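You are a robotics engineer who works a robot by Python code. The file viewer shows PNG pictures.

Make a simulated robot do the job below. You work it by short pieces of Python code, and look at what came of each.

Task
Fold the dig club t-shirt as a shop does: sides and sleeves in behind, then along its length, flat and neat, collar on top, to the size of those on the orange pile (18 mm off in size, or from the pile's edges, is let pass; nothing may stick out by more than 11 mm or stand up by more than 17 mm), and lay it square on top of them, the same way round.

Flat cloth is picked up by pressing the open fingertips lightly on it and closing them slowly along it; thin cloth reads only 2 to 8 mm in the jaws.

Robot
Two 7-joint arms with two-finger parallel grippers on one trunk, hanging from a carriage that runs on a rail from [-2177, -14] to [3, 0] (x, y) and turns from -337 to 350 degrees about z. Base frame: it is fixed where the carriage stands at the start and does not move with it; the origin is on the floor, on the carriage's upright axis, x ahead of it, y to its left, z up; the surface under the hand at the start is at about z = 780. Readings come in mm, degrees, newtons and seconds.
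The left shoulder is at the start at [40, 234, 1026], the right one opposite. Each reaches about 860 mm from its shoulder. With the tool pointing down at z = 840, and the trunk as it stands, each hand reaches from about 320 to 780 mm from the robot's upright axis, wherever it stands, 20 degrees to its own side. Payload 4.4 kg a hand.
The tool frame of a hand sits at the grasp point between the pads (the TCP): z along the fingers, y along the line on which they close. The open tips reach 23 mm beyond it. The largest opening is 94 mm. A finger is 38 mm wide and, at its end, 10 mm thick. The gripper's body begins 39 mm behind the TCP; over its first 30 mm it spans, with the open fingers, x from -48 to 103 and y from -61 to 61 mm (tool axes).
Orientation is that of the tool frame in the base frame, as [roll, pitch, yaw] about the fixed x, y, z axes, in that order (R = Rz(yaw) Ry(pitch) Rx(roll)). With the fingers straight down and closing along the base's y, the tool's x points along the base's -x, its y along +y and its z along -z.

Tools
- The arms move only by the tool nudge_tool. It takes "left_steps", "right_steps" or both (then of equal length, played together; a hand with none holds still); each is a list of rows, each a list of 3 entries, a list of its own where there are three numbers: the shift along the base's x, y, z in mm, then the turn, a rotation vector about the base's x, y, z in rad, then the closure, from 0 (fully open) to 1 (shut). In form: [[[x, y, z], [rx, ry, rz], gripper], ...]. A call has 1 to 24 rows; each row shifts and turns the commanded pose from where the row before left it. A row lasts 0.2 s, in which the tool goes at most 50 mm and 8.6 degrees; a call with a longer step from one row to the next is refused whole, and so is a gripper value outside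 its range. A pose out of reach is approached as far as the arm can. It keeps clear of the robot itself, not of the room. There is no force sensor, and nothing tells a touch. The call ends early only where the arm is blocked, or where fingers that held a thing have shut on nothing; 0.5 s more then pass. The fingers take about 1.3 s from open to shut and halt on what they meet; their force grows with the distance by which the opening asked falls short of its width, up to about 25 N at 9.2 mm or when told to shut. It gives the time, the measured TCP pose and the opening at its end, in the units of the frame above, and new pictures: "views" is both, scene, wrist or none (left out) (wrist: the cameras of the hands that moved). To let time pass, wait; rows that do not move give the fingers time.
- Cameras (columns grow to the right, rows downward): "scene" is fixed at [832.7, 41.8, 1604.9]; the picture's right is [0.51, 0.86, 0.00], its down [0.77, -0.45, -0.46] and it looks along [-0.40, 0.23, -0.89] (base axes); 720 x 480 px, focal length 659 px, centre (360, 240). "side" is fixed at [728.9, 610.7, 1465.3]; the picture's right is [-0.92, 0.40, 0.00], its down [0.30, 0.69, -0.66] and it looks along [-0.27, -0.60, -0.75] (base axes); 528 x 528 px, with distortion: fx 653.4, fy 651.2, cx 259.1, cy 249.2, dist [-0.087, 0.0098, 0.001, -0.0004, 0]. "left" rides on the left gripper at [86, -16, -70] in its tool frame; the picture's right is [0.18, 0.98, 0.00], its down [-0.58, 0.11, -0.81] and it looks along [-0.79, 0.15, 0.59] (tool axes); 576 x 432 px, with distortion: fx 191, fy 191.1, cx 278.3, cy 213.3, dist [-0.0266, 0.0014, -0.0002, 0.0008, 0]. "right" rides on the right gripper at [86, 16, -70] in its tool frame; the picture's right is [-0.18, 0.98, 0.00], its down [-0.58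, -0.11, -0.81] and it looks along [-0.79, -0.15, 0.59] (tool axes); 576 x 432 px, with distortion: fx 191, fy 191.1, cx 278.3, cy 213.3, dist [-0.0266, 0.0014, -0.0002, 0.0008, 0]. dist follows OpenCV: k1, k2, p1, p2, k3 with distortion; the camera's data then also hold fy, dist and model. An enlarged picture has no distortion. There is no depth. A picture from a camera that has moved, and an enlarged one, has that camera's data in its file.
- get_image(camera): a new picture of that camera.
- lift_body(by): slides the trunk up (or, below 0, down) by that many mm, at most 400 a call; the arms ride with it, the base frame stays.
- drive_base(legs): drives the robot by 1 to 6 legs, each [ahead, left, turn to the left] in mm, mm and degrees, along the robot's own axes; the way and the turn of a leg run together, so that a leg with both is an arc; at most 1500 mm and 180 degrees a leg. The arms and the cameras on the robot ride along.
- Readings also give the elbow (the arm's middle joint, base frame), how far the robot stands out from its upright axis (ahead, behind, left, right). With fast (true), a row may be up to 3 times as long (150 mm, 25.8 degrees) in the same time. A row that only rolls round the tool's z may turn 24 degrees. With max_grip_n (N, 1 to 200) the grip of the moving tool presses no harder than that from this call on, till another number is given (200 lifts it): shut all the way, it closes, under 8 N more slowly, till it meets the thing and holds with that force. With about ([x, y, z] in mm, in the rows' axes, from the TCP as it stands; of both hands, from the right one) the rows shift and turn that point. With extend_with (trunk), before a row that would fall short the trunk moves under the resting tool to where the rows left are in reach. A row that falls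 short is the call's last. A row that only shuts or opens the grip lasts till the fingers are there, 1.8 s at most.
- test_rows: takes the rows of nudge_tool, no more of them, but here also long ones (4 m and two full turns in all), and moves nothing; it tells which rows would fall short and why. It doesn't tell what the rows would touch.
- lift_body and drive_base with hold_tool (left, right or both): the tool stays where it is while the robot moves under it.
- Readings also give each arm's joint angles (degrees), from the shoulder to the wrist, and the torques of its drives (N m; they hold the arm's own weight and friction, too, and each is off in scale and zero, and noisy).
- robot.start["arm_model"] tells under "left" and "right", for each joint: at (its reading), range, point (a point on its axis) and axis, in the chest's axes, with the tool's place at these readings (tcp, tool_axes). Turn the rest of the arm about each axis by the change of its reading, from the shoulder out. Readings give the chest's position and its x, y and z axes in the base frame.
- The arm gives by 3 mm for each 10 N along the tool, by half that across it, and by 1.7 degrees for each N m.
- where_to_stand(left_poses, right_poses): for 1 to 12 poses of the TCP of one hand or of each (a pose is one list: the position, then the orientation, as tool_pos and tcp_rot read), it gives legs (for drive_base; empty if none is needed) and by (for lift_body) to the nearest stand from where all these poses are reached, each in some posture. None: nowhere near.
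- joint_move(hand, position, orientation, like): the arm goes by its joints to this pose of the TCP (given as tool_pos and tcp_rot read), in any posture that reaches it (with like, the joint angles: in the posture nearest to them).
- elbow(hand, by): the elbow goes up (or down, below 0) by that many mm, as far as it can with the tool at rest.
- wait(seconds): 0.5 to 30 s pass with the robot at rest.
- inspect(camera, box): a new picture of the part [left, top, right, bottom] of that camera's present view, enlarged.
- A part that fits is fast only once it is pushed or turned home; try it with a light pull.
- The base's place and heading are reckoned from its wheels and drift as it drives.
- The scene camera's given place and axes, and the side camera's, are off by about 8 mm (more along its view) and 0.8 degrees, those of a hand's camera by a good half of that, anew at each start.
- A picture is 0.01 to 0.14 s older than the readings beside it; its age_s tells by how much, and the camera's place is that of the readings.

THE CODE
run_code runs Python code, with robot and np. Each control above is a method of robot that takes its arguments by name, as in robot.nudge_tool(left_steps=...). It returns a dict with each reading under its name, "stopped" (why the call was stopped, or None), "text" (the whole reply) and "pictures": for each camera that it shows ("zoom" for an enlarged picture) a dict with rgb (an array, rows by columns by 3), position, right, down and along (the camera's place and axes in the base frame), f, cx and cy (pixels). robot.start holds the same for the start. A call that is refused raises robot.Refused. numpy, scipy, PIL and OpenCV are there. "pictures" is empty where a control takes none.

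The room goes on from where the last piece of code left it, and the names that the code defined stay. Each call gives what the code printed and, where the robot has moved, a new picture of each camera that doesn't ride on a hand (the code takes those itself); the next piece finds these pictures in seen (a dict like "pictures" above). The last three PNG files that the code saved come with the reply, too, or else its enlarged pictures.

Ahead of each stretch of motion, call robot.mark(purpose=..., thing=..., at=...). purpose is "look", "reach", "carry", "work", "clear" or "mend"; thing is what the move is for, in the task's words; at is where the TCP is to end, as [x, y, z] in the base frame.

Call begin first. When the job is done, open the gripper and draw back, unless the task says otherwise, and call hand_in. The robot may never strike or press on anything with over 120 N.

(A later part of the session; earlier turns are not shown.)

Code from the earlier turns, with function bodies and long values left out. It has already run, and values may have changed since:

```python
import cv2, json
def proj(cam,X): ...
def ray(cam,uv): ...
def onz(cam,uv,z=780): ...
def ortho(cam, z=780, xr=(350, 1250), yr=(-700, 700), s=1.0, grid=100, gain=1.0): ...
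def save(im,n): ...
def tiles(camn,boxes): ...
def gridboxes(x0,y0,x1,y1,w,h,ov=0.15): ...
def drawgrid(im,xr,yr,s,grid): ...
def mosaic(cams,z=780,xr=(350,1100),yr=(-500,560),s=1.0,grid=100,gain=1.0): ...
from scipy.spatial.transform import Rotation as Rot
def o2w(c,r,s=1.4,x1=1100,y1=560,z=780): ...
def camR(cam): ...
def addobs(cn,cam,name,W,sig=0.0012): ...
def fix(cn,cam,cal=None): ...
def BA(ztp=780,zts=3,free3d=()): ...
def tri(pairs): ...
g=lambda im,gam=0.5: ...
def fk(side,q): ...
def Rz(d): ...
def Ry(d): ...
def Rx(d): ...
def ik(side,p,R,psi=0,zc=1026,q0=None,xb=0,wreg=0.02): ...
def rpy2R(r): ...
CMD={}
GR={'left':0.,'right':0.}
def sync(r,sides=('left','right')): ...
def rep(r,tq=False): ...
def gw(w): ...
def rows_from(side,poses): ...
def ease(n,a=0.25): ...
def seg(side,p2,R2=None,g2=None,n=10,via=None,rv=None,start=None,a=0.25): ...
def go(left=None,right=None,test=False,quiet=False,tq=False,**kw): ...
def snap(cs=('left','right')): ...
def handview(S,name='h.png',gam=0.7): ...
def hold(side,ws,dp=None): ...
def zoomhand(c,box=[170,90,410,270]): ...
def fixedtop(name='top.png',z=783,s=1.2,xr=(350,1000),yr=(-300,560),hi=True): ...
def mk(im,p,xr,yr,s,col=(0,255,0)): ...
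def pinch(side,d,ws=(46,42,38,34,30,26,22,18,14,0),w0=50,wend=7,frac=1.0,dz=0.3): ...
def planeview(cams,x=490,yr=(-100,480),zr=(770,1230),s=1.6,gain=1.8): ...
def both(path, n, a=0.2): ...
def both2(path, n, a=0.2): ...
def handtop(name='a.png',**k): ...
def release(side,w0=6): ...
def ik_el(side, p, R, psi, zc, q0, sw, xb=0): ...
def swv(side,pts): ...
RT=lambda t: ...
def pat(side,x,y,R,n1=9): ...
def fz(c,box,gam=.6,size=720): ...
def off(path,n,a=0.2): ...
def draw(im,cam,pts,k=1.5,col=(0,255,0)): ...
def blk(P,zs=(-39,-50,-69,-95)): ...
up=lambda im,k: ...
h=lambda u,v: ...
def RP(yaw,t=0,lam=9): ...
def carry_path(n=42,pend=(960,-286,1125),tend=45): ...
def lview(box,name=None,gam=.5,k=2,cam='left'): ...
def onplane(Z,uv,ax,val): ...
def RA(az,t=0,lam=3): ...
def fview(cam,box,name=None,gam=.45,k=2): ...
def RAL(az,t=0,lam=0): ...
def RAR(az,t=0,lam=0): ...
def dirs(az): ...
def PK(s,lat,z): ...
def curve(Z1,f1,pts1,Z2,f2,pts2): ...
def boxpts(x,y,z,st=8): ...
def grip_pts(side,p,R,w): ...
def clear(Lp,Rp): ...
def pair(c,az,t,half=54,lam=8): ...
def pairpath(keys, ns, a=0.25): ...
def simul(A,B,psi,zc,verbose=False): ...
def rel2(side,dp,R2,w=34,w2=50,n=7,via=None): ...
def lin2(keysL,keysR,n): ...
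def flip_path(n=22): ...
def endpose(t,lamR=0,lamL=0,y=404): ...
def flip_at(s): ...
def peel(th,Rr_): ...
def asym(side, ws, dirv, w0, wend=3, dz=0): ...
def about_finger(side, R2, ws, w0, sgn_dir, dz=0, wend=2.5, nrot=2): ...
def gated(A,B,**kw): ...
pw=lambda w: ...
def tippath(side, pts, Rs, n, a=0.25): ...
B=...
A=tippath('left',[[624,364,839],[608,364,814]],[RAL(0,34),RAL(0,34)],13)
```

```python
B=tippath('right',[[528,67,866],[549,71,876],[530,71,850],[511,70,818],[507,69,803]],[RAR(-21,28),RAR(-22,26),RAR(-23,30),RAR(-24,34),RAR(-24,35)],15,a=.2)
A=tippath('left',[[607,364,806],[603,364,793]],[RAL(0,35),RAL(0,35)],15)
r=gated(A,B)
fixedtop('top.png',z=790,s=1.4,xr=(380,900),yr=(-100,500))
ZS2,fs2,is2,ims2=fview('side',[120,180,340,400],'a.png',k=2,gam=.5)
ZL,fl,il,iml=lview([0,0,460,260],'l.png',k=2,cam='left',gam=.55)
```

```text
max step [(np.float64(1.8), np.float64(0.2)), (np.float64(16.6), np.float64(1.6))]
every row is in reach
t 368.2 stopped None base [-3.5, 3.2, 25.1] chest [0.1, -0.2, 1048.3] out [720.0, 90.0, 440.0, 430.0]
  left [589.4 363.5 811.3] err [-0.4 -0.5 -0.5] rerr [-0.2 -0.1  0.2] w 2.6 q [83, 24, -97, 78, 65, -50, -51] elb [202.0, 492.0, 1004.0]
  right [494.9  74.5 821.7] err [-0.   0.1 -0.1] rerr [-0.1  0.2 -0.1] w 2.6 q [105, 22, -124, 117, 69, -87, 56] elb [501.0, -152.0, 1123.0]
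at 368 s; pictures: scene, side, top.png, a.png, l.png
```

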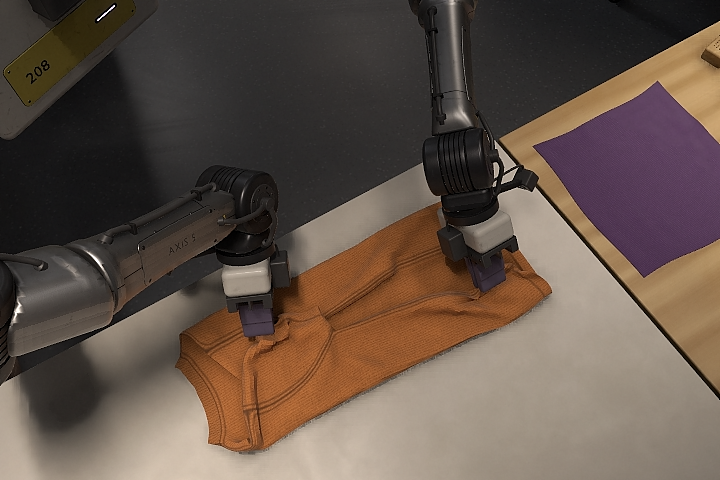

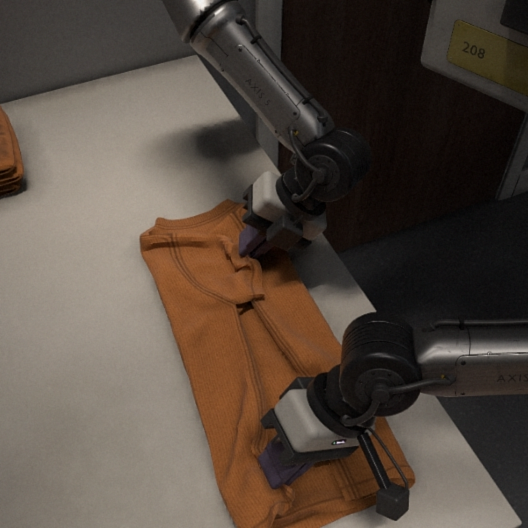

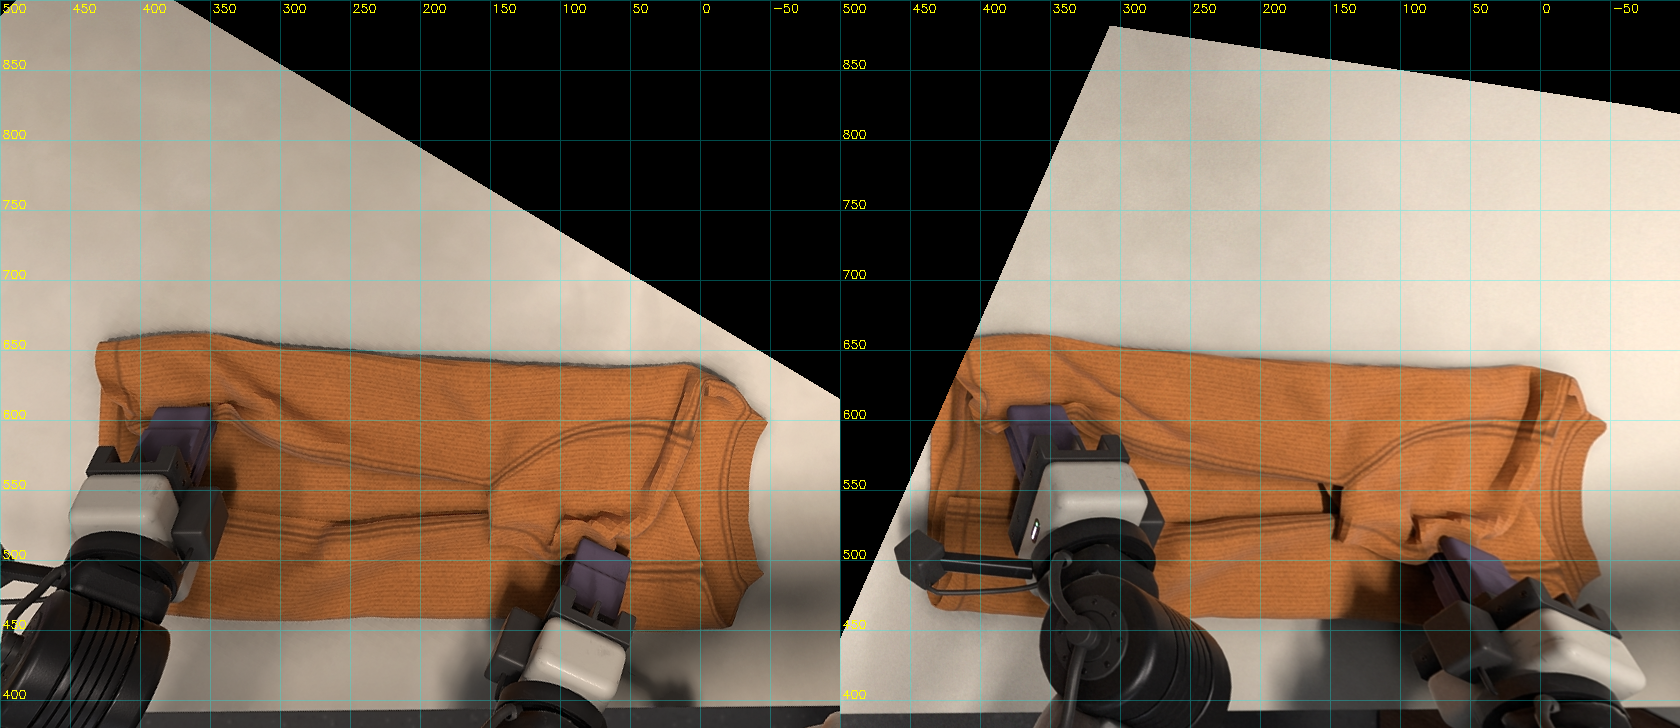

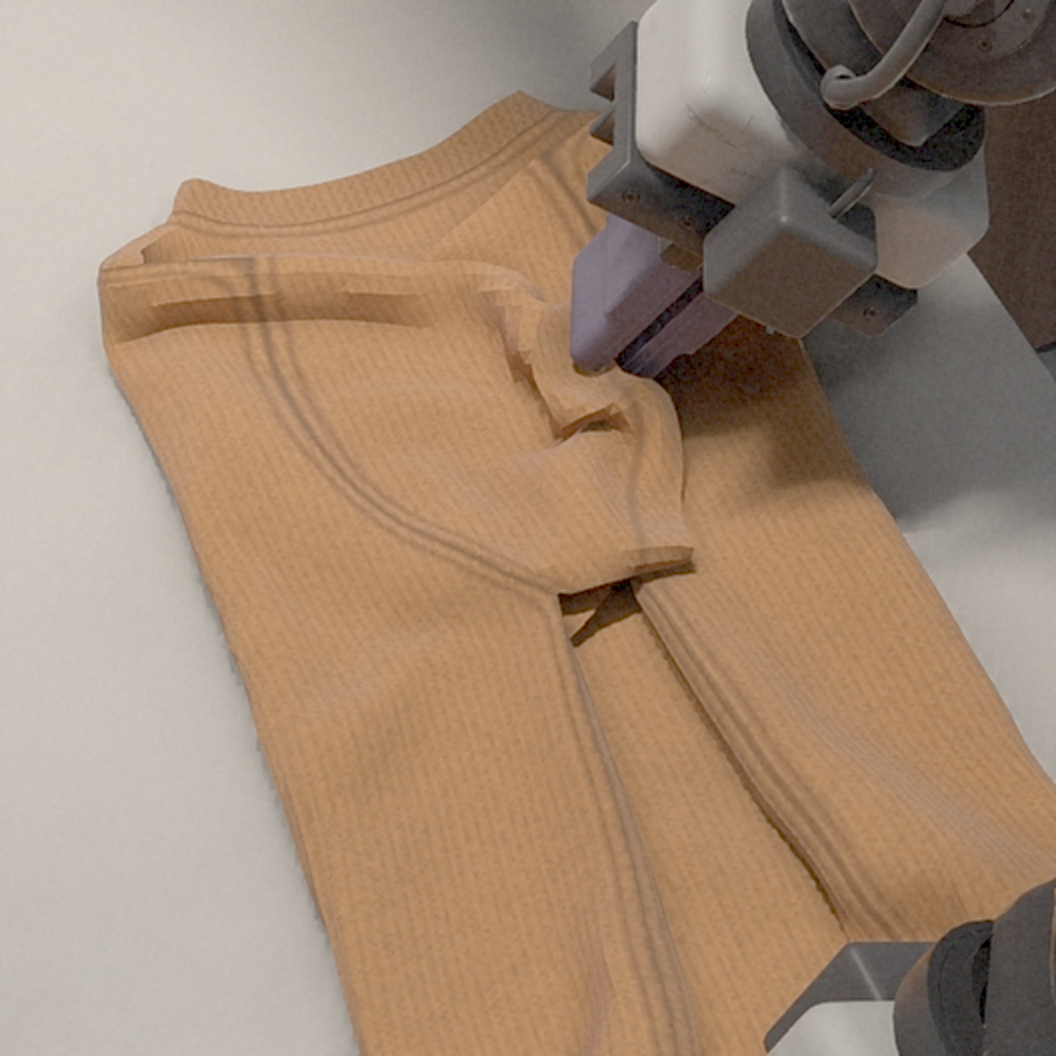

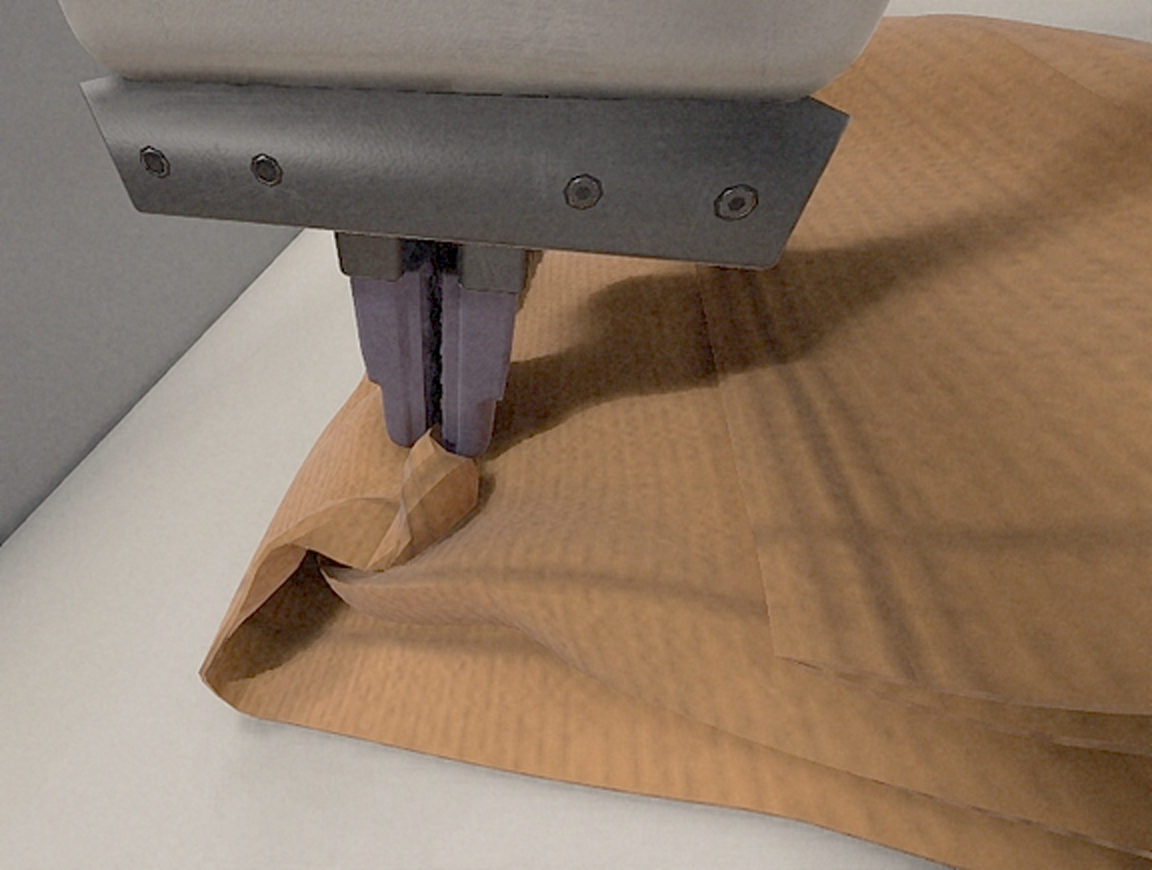

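```python
B=tippath('right',[[497,65,806],[489,62,803]],[RAR(-22,35),RAR(-21,35)],5)
A=tippath('left',[[599,364,793]],[RAL(0,35)],5)
def letgo(last,w=22):
    p,R,_=last; upv=R[:,1]*np.sign(R[2,1]); k=(w-3)/2
    return [(p,R,gw(w-4)),(p+upv*k*.8,R,gw(w)),(p+upv*k-R[:,2]*8,R,gw(w)),(p+upv*k-R[:,2]*24,R,gw(w))]
A+=letgo(A[-1]); B+=letgo(B[-1])
A+=seg('left',[500,230,905],RAL(45,10),gw(44),n=13,via=[560,350,900],start=A[-1],a=.25)
B+=seg('right',[600,-30,895],RAR(35,10),gw(44),n=13,via=[465,60,915],start=B[-1],a=.25)
print([clear(a_,b_)[0] for a_,b_ in zip(A,B)])
o=simul(A,B,25.1,1048); print(o[:,:2].max(0),o[:,2].min())
r=gated(A,B)
fixedtop('top.png',z=792,s=1.4,xr=(380,900),yr=(-100,500))
ZS2,fs2,is2,ims2=fview('side',[110,170,450,528],'a.png',k=2,gam=.55)
ZR,fr,ir,imr=lview([0,0,576,330],'r.png',k=2,cam='right',gam=.55)
```

```text
[150.0, 154.1, 158.1, 161.5, 163.4, 163.4, 165.7, 164.6, 161.3, 161.4, 161.1, 160.4, 159.0, 156.9, 153.6, 149.0, 145.3, 143.6, 144.8, 147.6, 151.6, 154.4]
[0.00107237 0.00310289] -345.1303801609383
max step [(np.float64(20.8), np.float64(4.8)), (np.float64(24.4), np.float64(5.7))]
every row is in reach
t 373.4 stopped None base [-3.5, 3.2, 25.1] chest [0.1, -0.0, 1047.9] out [600.0, 90.0, 360.0, 590.0]
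  left [499.7 229.5 904.6] err [-0.3 -0.5 -0.4] rerr [-0.  -0.3 -0.2] w 43.4 q [94, 14, -93, 89, 84, -89, 5] elb [247.0, 440.0, 1071.0]
  right [600.1 -29.9 895.2] err [0.1 0.1 0.2] rerr [ 0.1 -0.2  0.3] w 43.8 q [114, 52, -121, 108, 93, -67, -47] elb [469.0, -345.0, 1136.0]
at 373 s; pictures: scene, side, top.png, a.png, r.png
```

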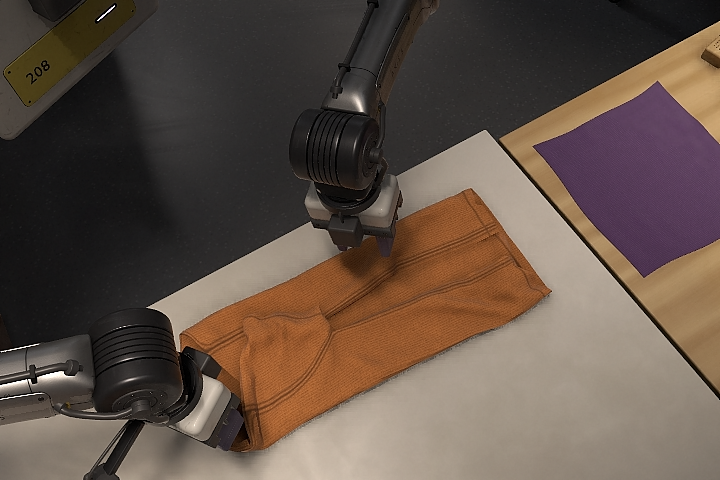

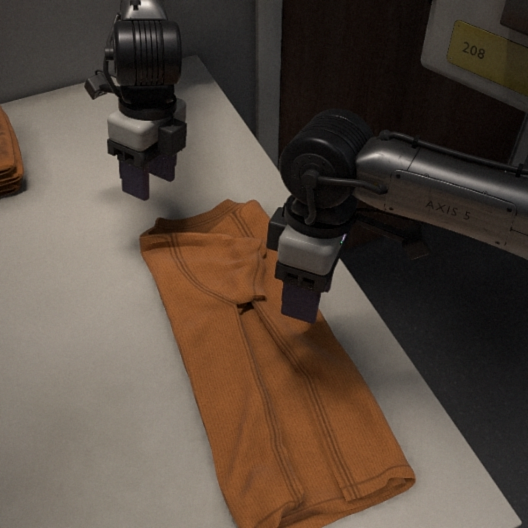

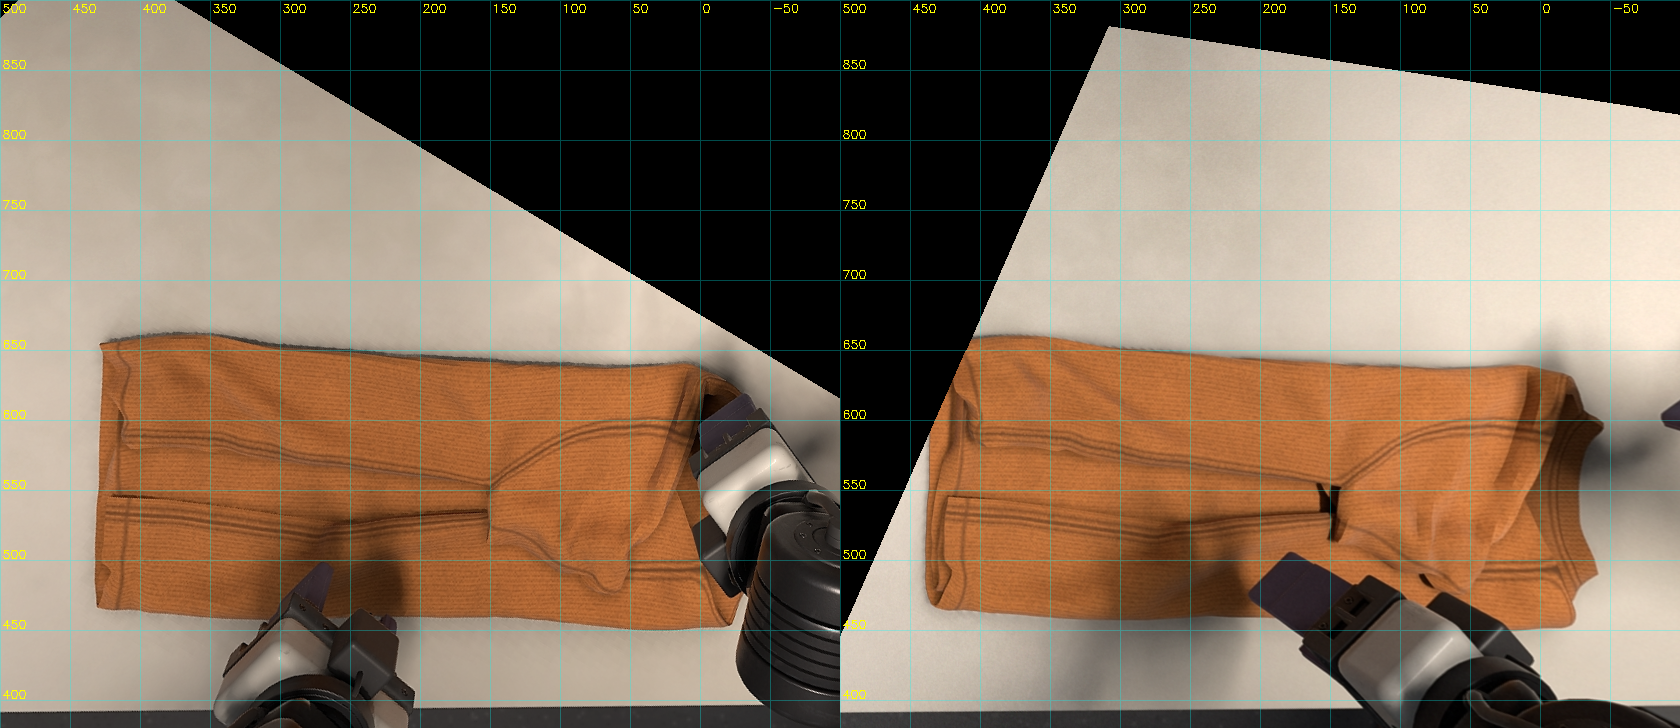

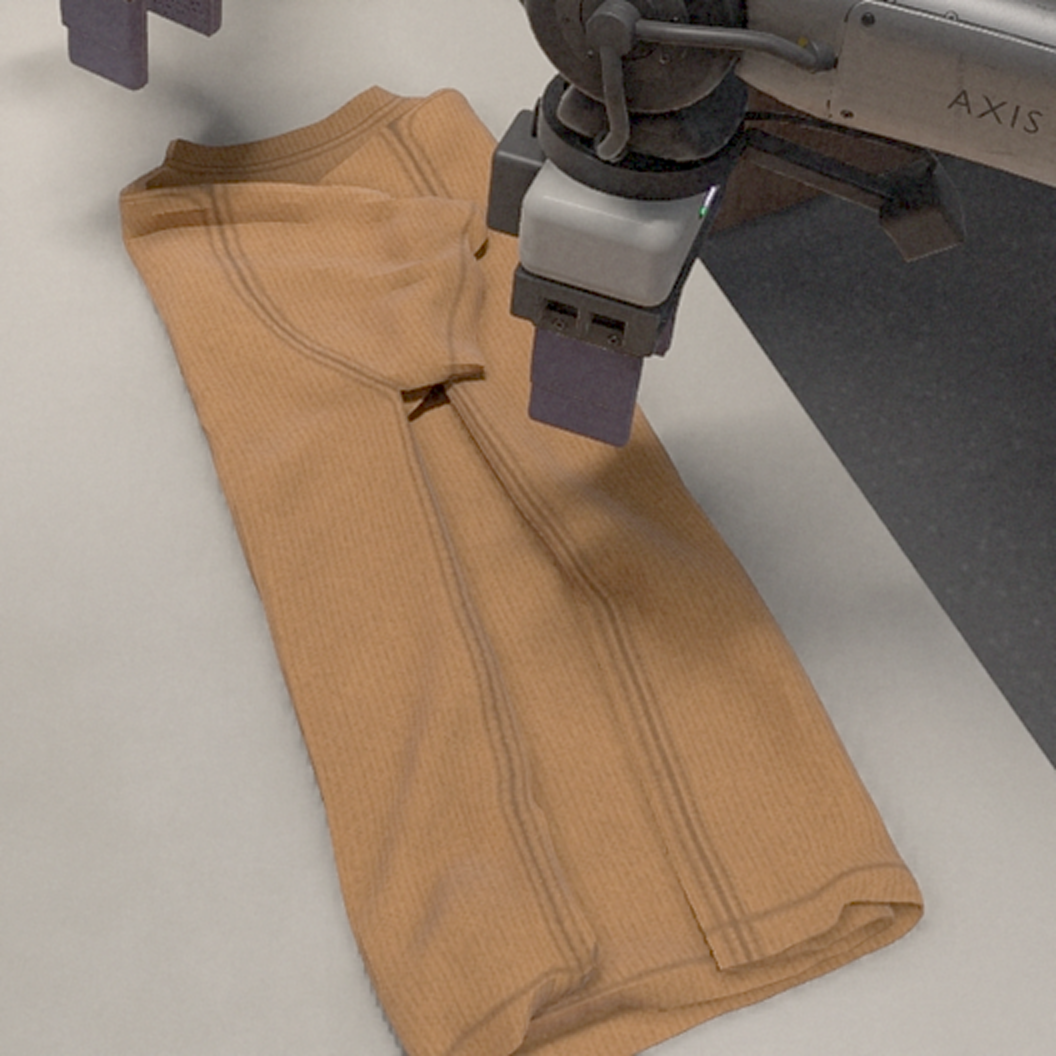

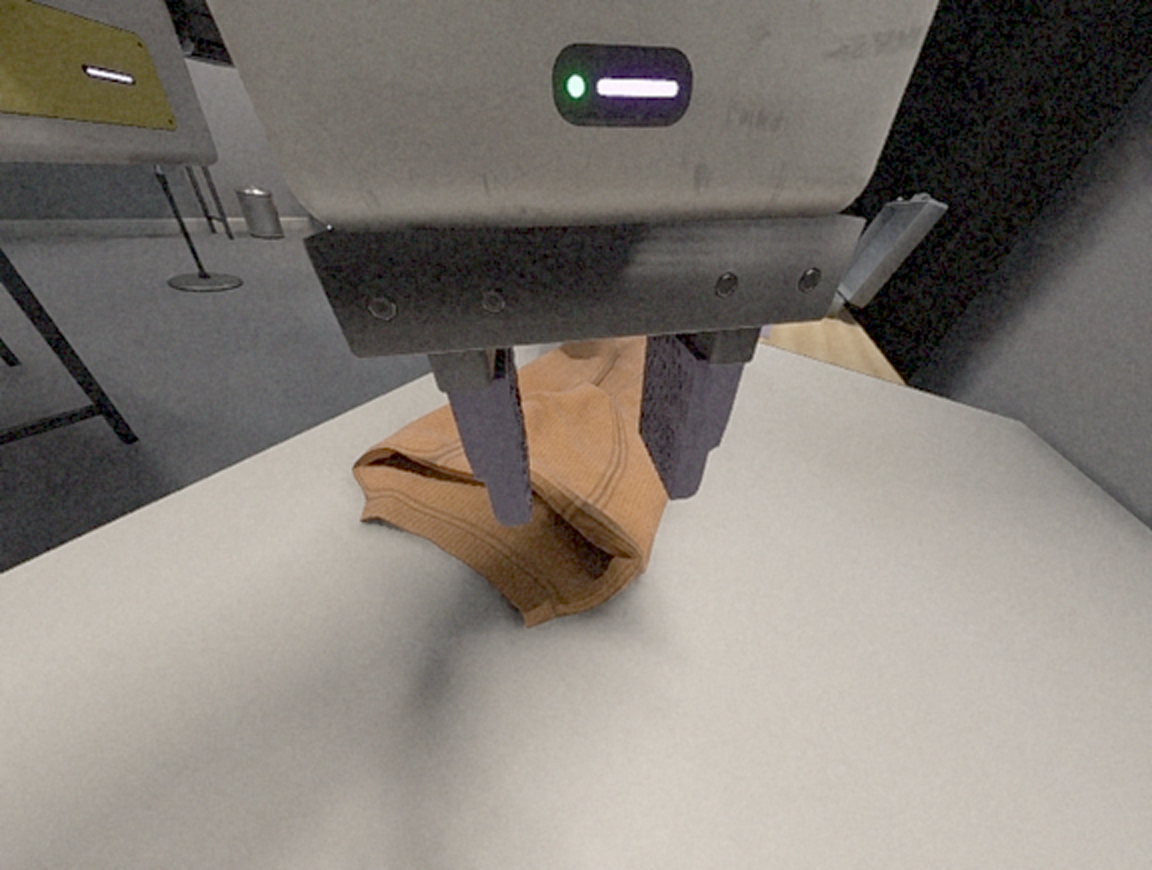

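```python
from scipy.ndimage import uniform_filter, gaussian_filter, median_filter
def ortho2(cams,z,xr,yr,s):
    xs=xr[1]-np.arange(int((xr[1]-xr[0])*s))/s; ys=yr[1]-np.arange(int((yr[1]-yr[0])*s))/s
    Xg,Yg=np.meshgrid(xs,ys,indexing='ij'); W=np.stack([Xg,Yg,np.full_like(Xg,z)],-1)
    acc=np.zeros(Xg.shape,np.float32);ws=np.zeros(Xg.shape,np.float32)
    for cam in cams:
        uv=np.nan_to_num(proj(cam,W),nan=-10).astype(np.float32); h,w=cam['gray'].shape
        wt=np.clip(np.minimum(np.minimum(uv[...,0],w-1-uv[...,0]),np.minimum(uv[...,1],h-1-uv[...,1]))-1,0,30)
        acc+=cv2.remap(cam['gray'],uv[...,0],uv[...,1],cv2.INTER_LINEAR)*wt; ws+=wt
    return acc/np.maximum(ws,1e-6),ws>0
def prep(cams):
    for c in cams: c['gray']=np.log(c['rgb'].astype(np.float32)@np.array([.6,.35,.05],np.float32)+8)
    return cams
def sweep(CA,CB,xr,yr,zs,s=1.5,win=17):
    sc=[]
    for z in zs:
        a,ma=ortho2(CA,z,xr,yr,s); b,mb=ortho2(CB,z,xr,yr,s)
        a=gaussian_filter(a,.7)-gaussian_filter(a,2.5); b=gaussian_filter(b,.7)-gaussian_filter(b,2.5)
        a=a/np.sqrt(uniform_filter(a*a,7)+1e-5); b=b/np.sqrt(uniform_filter(b*b,7)+1e-5)
        sc.append(uniform_filter(a*b*(ma&mb),win))
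    sc=np.array(sc); k=sc.argmax(0); return np.array(zs)[k],sc.max(0)
def showh(H,Cf,xr,yr,s,name,lo=780,hi=820,th=.15):
    im=cv2.applyColorMap(np.clip((median_filter(H,7)-lo)/(hi-lo)*255,0,255).astype(np.uint8),cv2.COLORMAP_TURBO)[...,::-1].copy(); im[Cf<th]=60
    im=drawgrid(im,xr,yr,s,50)
    for i,z in enumerate(range(lo,hi+1,5)):
        c=cv2.applyColorMap(np.uint8([[(z-lo)/(hi-lo)*255]]),cv2.COLORMAP_TURBO)[0,0,::-1]
        cv2.rectangle(im,(40+i*50,im.shape[0]-22),(88+i*50,im.shape[0]),[int(v) for v in c],-1); cv2.putText(im,str(z),(46+i*50,im.shape[0]-6),0,.5,(255,255,255) if i in(0,1,8) else (0,0,0),1)
    save(cv2.resize(im,None,fx=1.6,fy=1.6),name)
import time as _t; t0=_t.time()
CA=prep([fix('scene',k) for k in tiles('scene',gridboxes(165,170,565,470,200,150))]); CB=prep([fix('side',k) for k in tiles('side',gridboxes(125,188,425,528,150,170))])
xr,yr=(430,690),(-60,450)
H,Cf=sweep(CA,CB,xr,yr,np.arange(778,822,1.))
showh(H,Cf,xr,yr,1.5,'h.png'); print(_t.time()-t0,len(CA),len(CB))
```

```text
15.558518648147583 9 9
at 373 s; pictures: h.png
```

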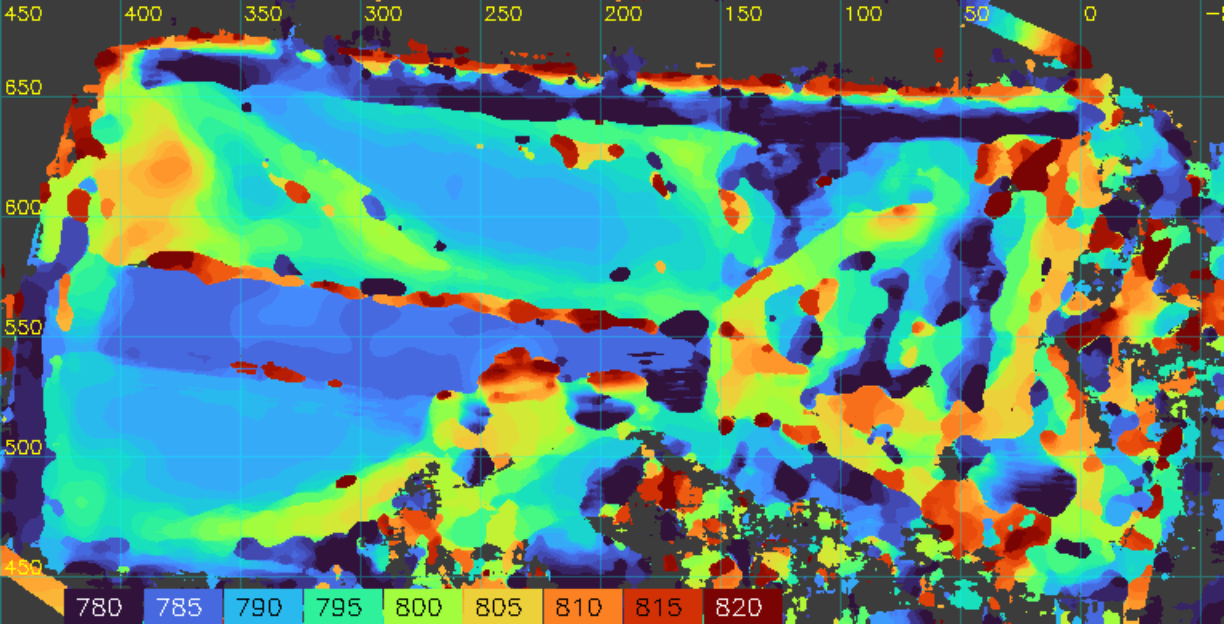

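```python
robot.mark(purpose='work',thing='dig club t-shirt: press the puffy hem corner flat',at=[620,396,807])
r=robot.drive_base(legs=[[0,0,-19]],hold_tool='both'); sync(r); rep(r)
Rp=RAL(80,0)
A=seg('left',[620,396,834],Rp,gw(22),n=10,via=[590,365,895],a=.3); A+=seg('left',[620,396,805.5],n=5,start=A[-1]); A+=[A[-1]]
A+=seg('left',[618,394,846],n=4,start=A[-1])
o=simul(A,[(*CMD['right'],1)]*len(A),6,1048); print(o[:,:2].max(0))
r=gated(A,None)
```

```text
t 376.9 stopped None base [2.3, -5.2, 6.6] chest [-0.0, -0.1, 1047.8] out [640.0, 90.0, 510.0, 440.0]
  left [498.3 232.4 904.6] err [0. 0. 0.] rerr [0. 0. 0.] w 43.4 q [94, 39, -93, 108, 83, -92, 17] elb [297.0, 484.0, 1069.0]
  right [600.1 -26.7 894.8] err [0. 0. 0.] rerr [0. 0. 0.] w 43.8 q [106, 24, -114, 89, 100, -66, -58] elb [420.0, -318.0, 1136.0]
[0.00105643 0.00000001]
max step [(np.float64(35.0), np.float64(4.6))]
every row is in reach
t 381.5 stopped None base [2.3, -5.2, 6.6] chest [0.1, -0.0, 1041.7] out [710.0, 90.0, 510.0, 440.0]
  left [618.2 394.4 846.4] err [0.2 0.4 0.4] rerr [-0.   0.  -0.2] w 21.4 q [88, 38, -93, 65, 91, -86, 10] elb [302.9, 477.0, 1031.0]
  right [600.3 -26.8 895. ] err [ 0.2 -0.1  0.2] rerr [ 0.1 -0.1  0. ] w 43.8 q [107, 24, -114, 89, 101, -66, -58] elb [419.0, -319.0, 1133.0]
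at 382 s; pictures: scene, side
```

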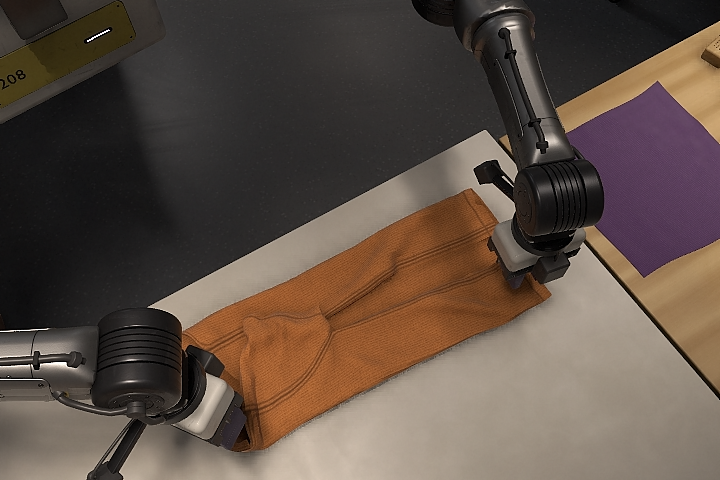

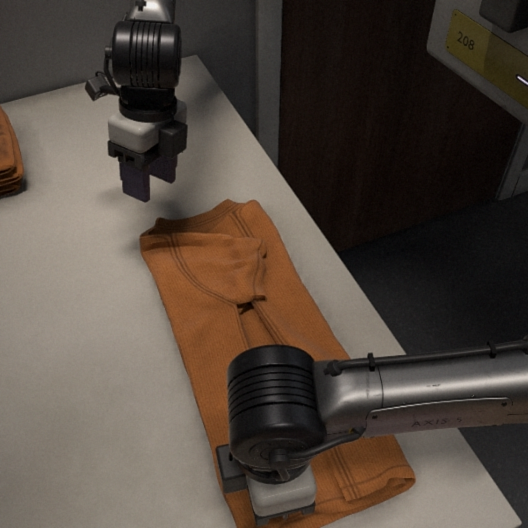

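```python
ZL,fl,il,iml=lview([120,0,460,255],'l.png',k=2,cam='left',gam=.55)
CA=prep([fix('scene',k) for k in tiles('scene',gridboxes(165,250,405,470,130,110))]); CB=prep([fix('side',k) for k in tiles('side',gridboxes(125,188,345,368,110,110))])
# find the small cross-epipolar offset that matches best
xr,yr=(440,660),(-50,220); best=None
def shifted(C,d):
    out=[]
    for c in C: c=dict(c); c['position']=c['position']+np.array(d); out.append(c)
    return out
for dx in (-1.5,-.75,0,.75,1.5):
    H,Cf=sweep(CA,shifted(CB,[dx,0,0]),(500,640),(20,200),np.arange(782,816,1.5),s=1.5); print(dx,Cf.mean().round(3))
    if best is None or Cf.mean()>best[0]: best=(Cf.mean(),dx)
H,Cf=sweep(CA,shifted(CB,[best[1],0,0]),xr,yr,np.arange(780,822,1.),s=2,win=25)
showh(H,Cf,xr,yr,2,'h.png',th=.1)
ZS2,fs2,is2,ims2=fview('side',[130,185,290,325],'a.png',k=2,gam=.5)
```

```text
-1.5 0.327
-0.75 0.272
0 0.462
0.75 0.722
1.5 0.475
at 382 s; pictures: l.png, h.png, a.png
```

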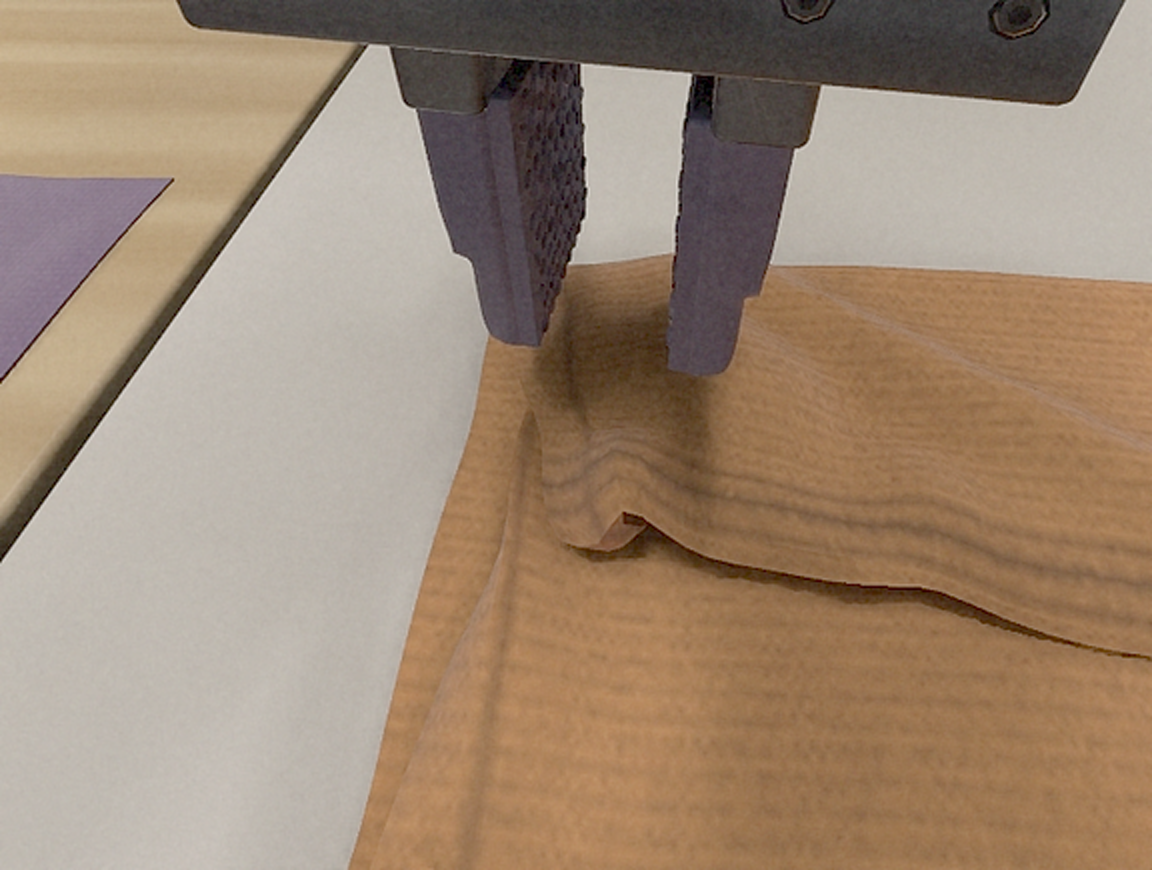

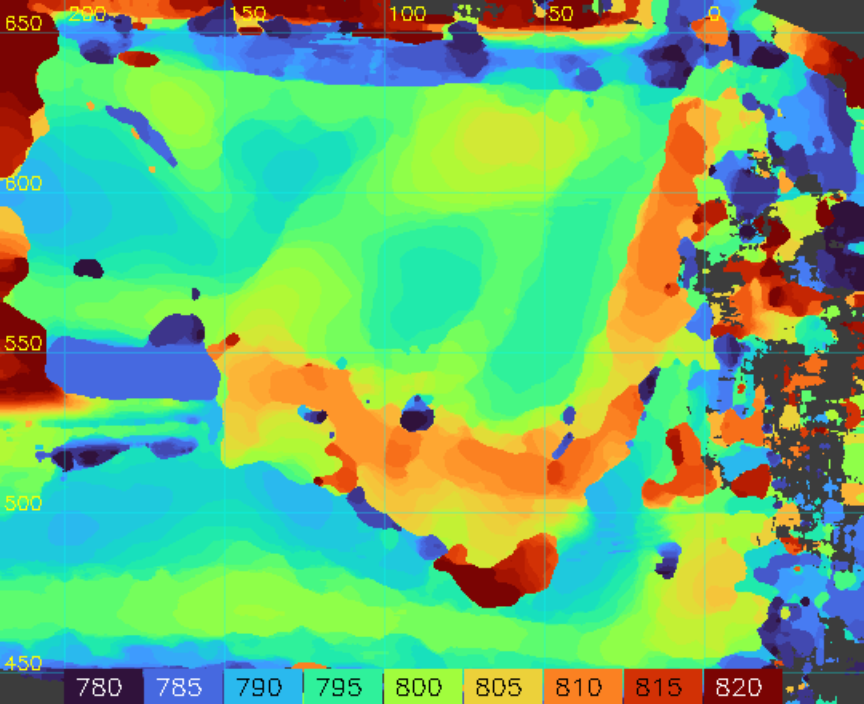

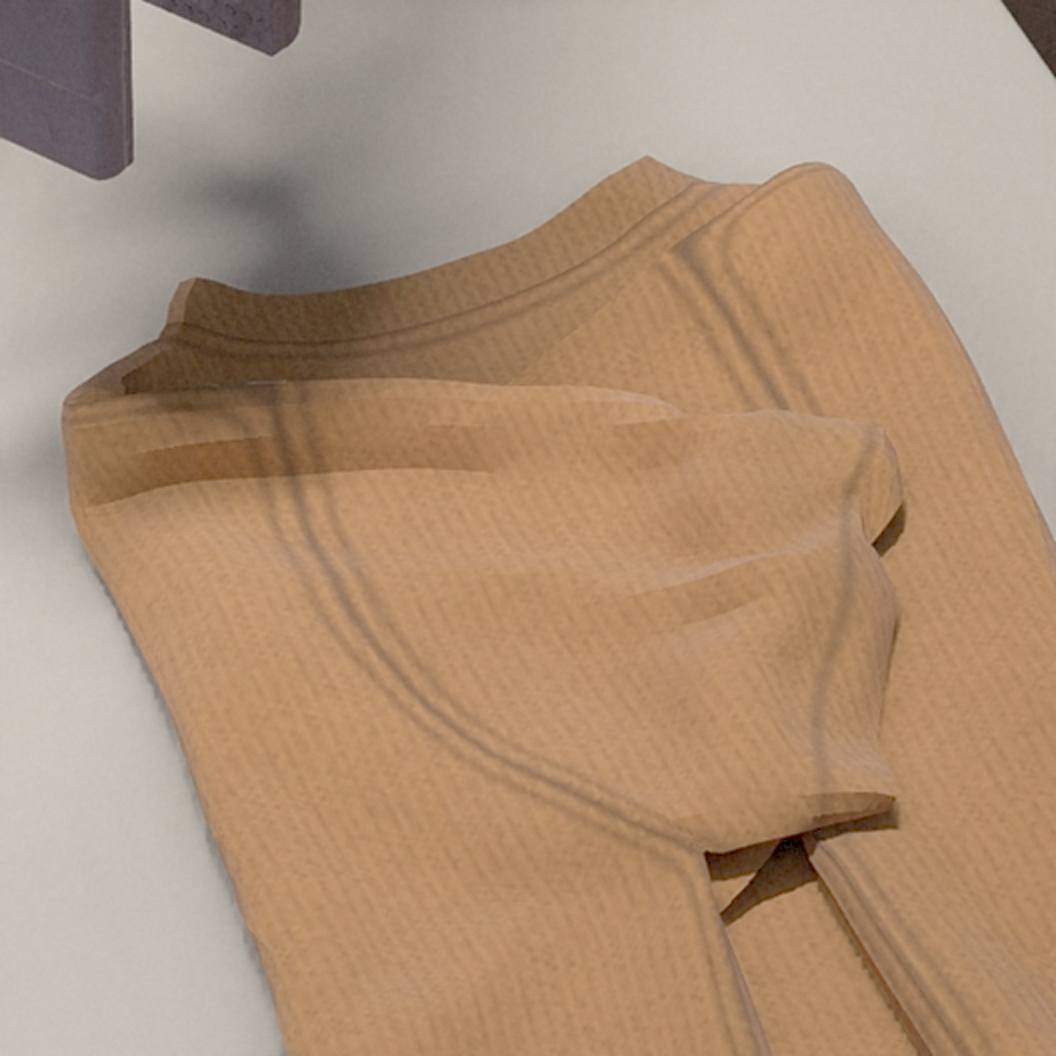

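```python
def patseq(side,spots,start=None,hi=838,nmove=(5,),w=None):
    out=[]; st=start if start is not None else (*CMD[side],GR[side])
    for (x,y,z,R,ww),n in zip(spots,nmove):
        m=seg(side,[x,y,z+20],R,gw(ww),n=n,start=st,via=[(x+st[0][0])/2,(y+st[0][1])/2,hi+20 if n>5 else hi],a=.3); out+=m
        out+=[(np.array([x,y,zz],float),R,gw(ww)) for zz in (z+9,z+2,z,z+8,z+24)]; st=out[-1]
    return out
A=patseq('left',[(590,398,806,RAL(85,0),0)],nmove=(3,))
A+=seg('left',[530,150,868],RAL(75,0),gw(44),n=9,start=A[-1],via=[575,330,880],a=.3)
B=patseq('right',[(578,16,807.5,RAR(76,0),0)],nmove=(7,))
B+=seg('right',[640,-42,862],RAR(90,0),gw(56),n=5,start=B[-1],via=[590,5,865],a=.3)
print(len(A),len(B),[clear(a_,b_)[0] for a_,b_ in zip(A,B)])
o=simul(A,B,6.6,1042); print(o[:,:2].max(0),o[:,2].min())
robot.mark(purpose='work',thing='dig club t-shirt: pat the folded sleeve flat',at=[523,98,808])
r=gated(A,B)
A=patseq('left',[(524,99,807.5,RAL(75,0),44),(492,62,807.5,RAL(90,0),20)],nmove=(4,3))
A+=seg('left',[470,-12,858],RAL(90,0),gw(52),n=6,start=A[-1],via=[487,50,862],a=.3)
B=[(*CMD['right'],GR['right'])]*len(A)
print([clear(a_,b_)[0] for a_,b_ in zip(A,B)])
o=simul(A,B,6.6,1042); print(o[:,:2].max(0),o[:,2].min())
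if r is not None and min(clear(a_,b_)[0] for a_,b_ in zip(A,B))>15: r=gated(A,None)
ZL,fl,il,iml=lview([120,0,460,255],'l.png',k=2,cam='left',gam=.55)
ZR,fr,ir,imr=lview([120,0,460,255],'r.png',k=2,cam='right',gam=.55)
ZS,fs,is_,ims=fview('side',[130,170,300,325],'a.png',k=2,gam=.5)
```

```text
17 17 [298.9, 291.0, 281.9, 272.5, 264.5, 258.5, 256.0, 256.0, 249.1, 233.0, 205.9, 173.9, 141.0, 111.8, 88.5, 89.8, 96.0]
[0.00133355 0.00198393] -315.32602906285274
max step [(np.float64(45.3), np.float64(2.1)), (np.float64(28.2), np.float64(7.6))]
every row is in reach
t 385.5 stopped None base [2.3, -5.2, 6.6] chest [-0.0, 0.3, 1048.6] out [740.0, 90.0, 440.0, 420.0]
  left [529.9 150.3 867.8] err [-0.1  0.3 -0.2] rerr [ 0.1 -0.1  0.2] w 44.5 q [90, 27, -93, 94, 90, -87, 46] elb [343.0, 418.0, 1046.0]
  right [640.1 -41.2 861.8] err [ 0.1  0.8 -0.2] rerr [ 0.3 -0.  -0.2] w 55.7 q [99, 20, -110, 72, 104, -76, -124] elb [435.0, -287.0, 1092.0]
[90.9, 80.8, 67.2, 60.8, 59.1, 59.0, 59.1, 59.0, 62.0, 62.6, 61.8, 62.9, 65.1, 67.0, 67.7, 65.3, 62.1, 60.5, 57.7, 55.5, 56.8, 54.4, 55.1]
[0.00174325 0.        ] -287.96577636762294
max step [(np.float64(22.2), np.float64(6.2))]
every row is in reach
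t 390.5 stopped None base [2.3, -5.2, 6.6] chest [-0.0, -0.2, 1048.7] out [740.0, 90.0, 310.0, 420.0]
  left [469.4 -12.6 858.4] err [-0.6 -0.6  0.4] rerr [ 0.1 -0.1 -0.2] w 52.2 q [88, 8, -92, 95, 88, -88, 80] elb [383.0, 303.0, 1034.0]
  right [639.8 -41.8 861.6] err [-0.2  0.2 -0.4] rerr [ 0.2 -0.  -0.3] w 55.7 q [99, 20, -110, 72, 103, -76, -124] elb [435.0, -287.0, 1092.0]
at 391 s; pictures: scene, side, l.png, r.png, a.png
```

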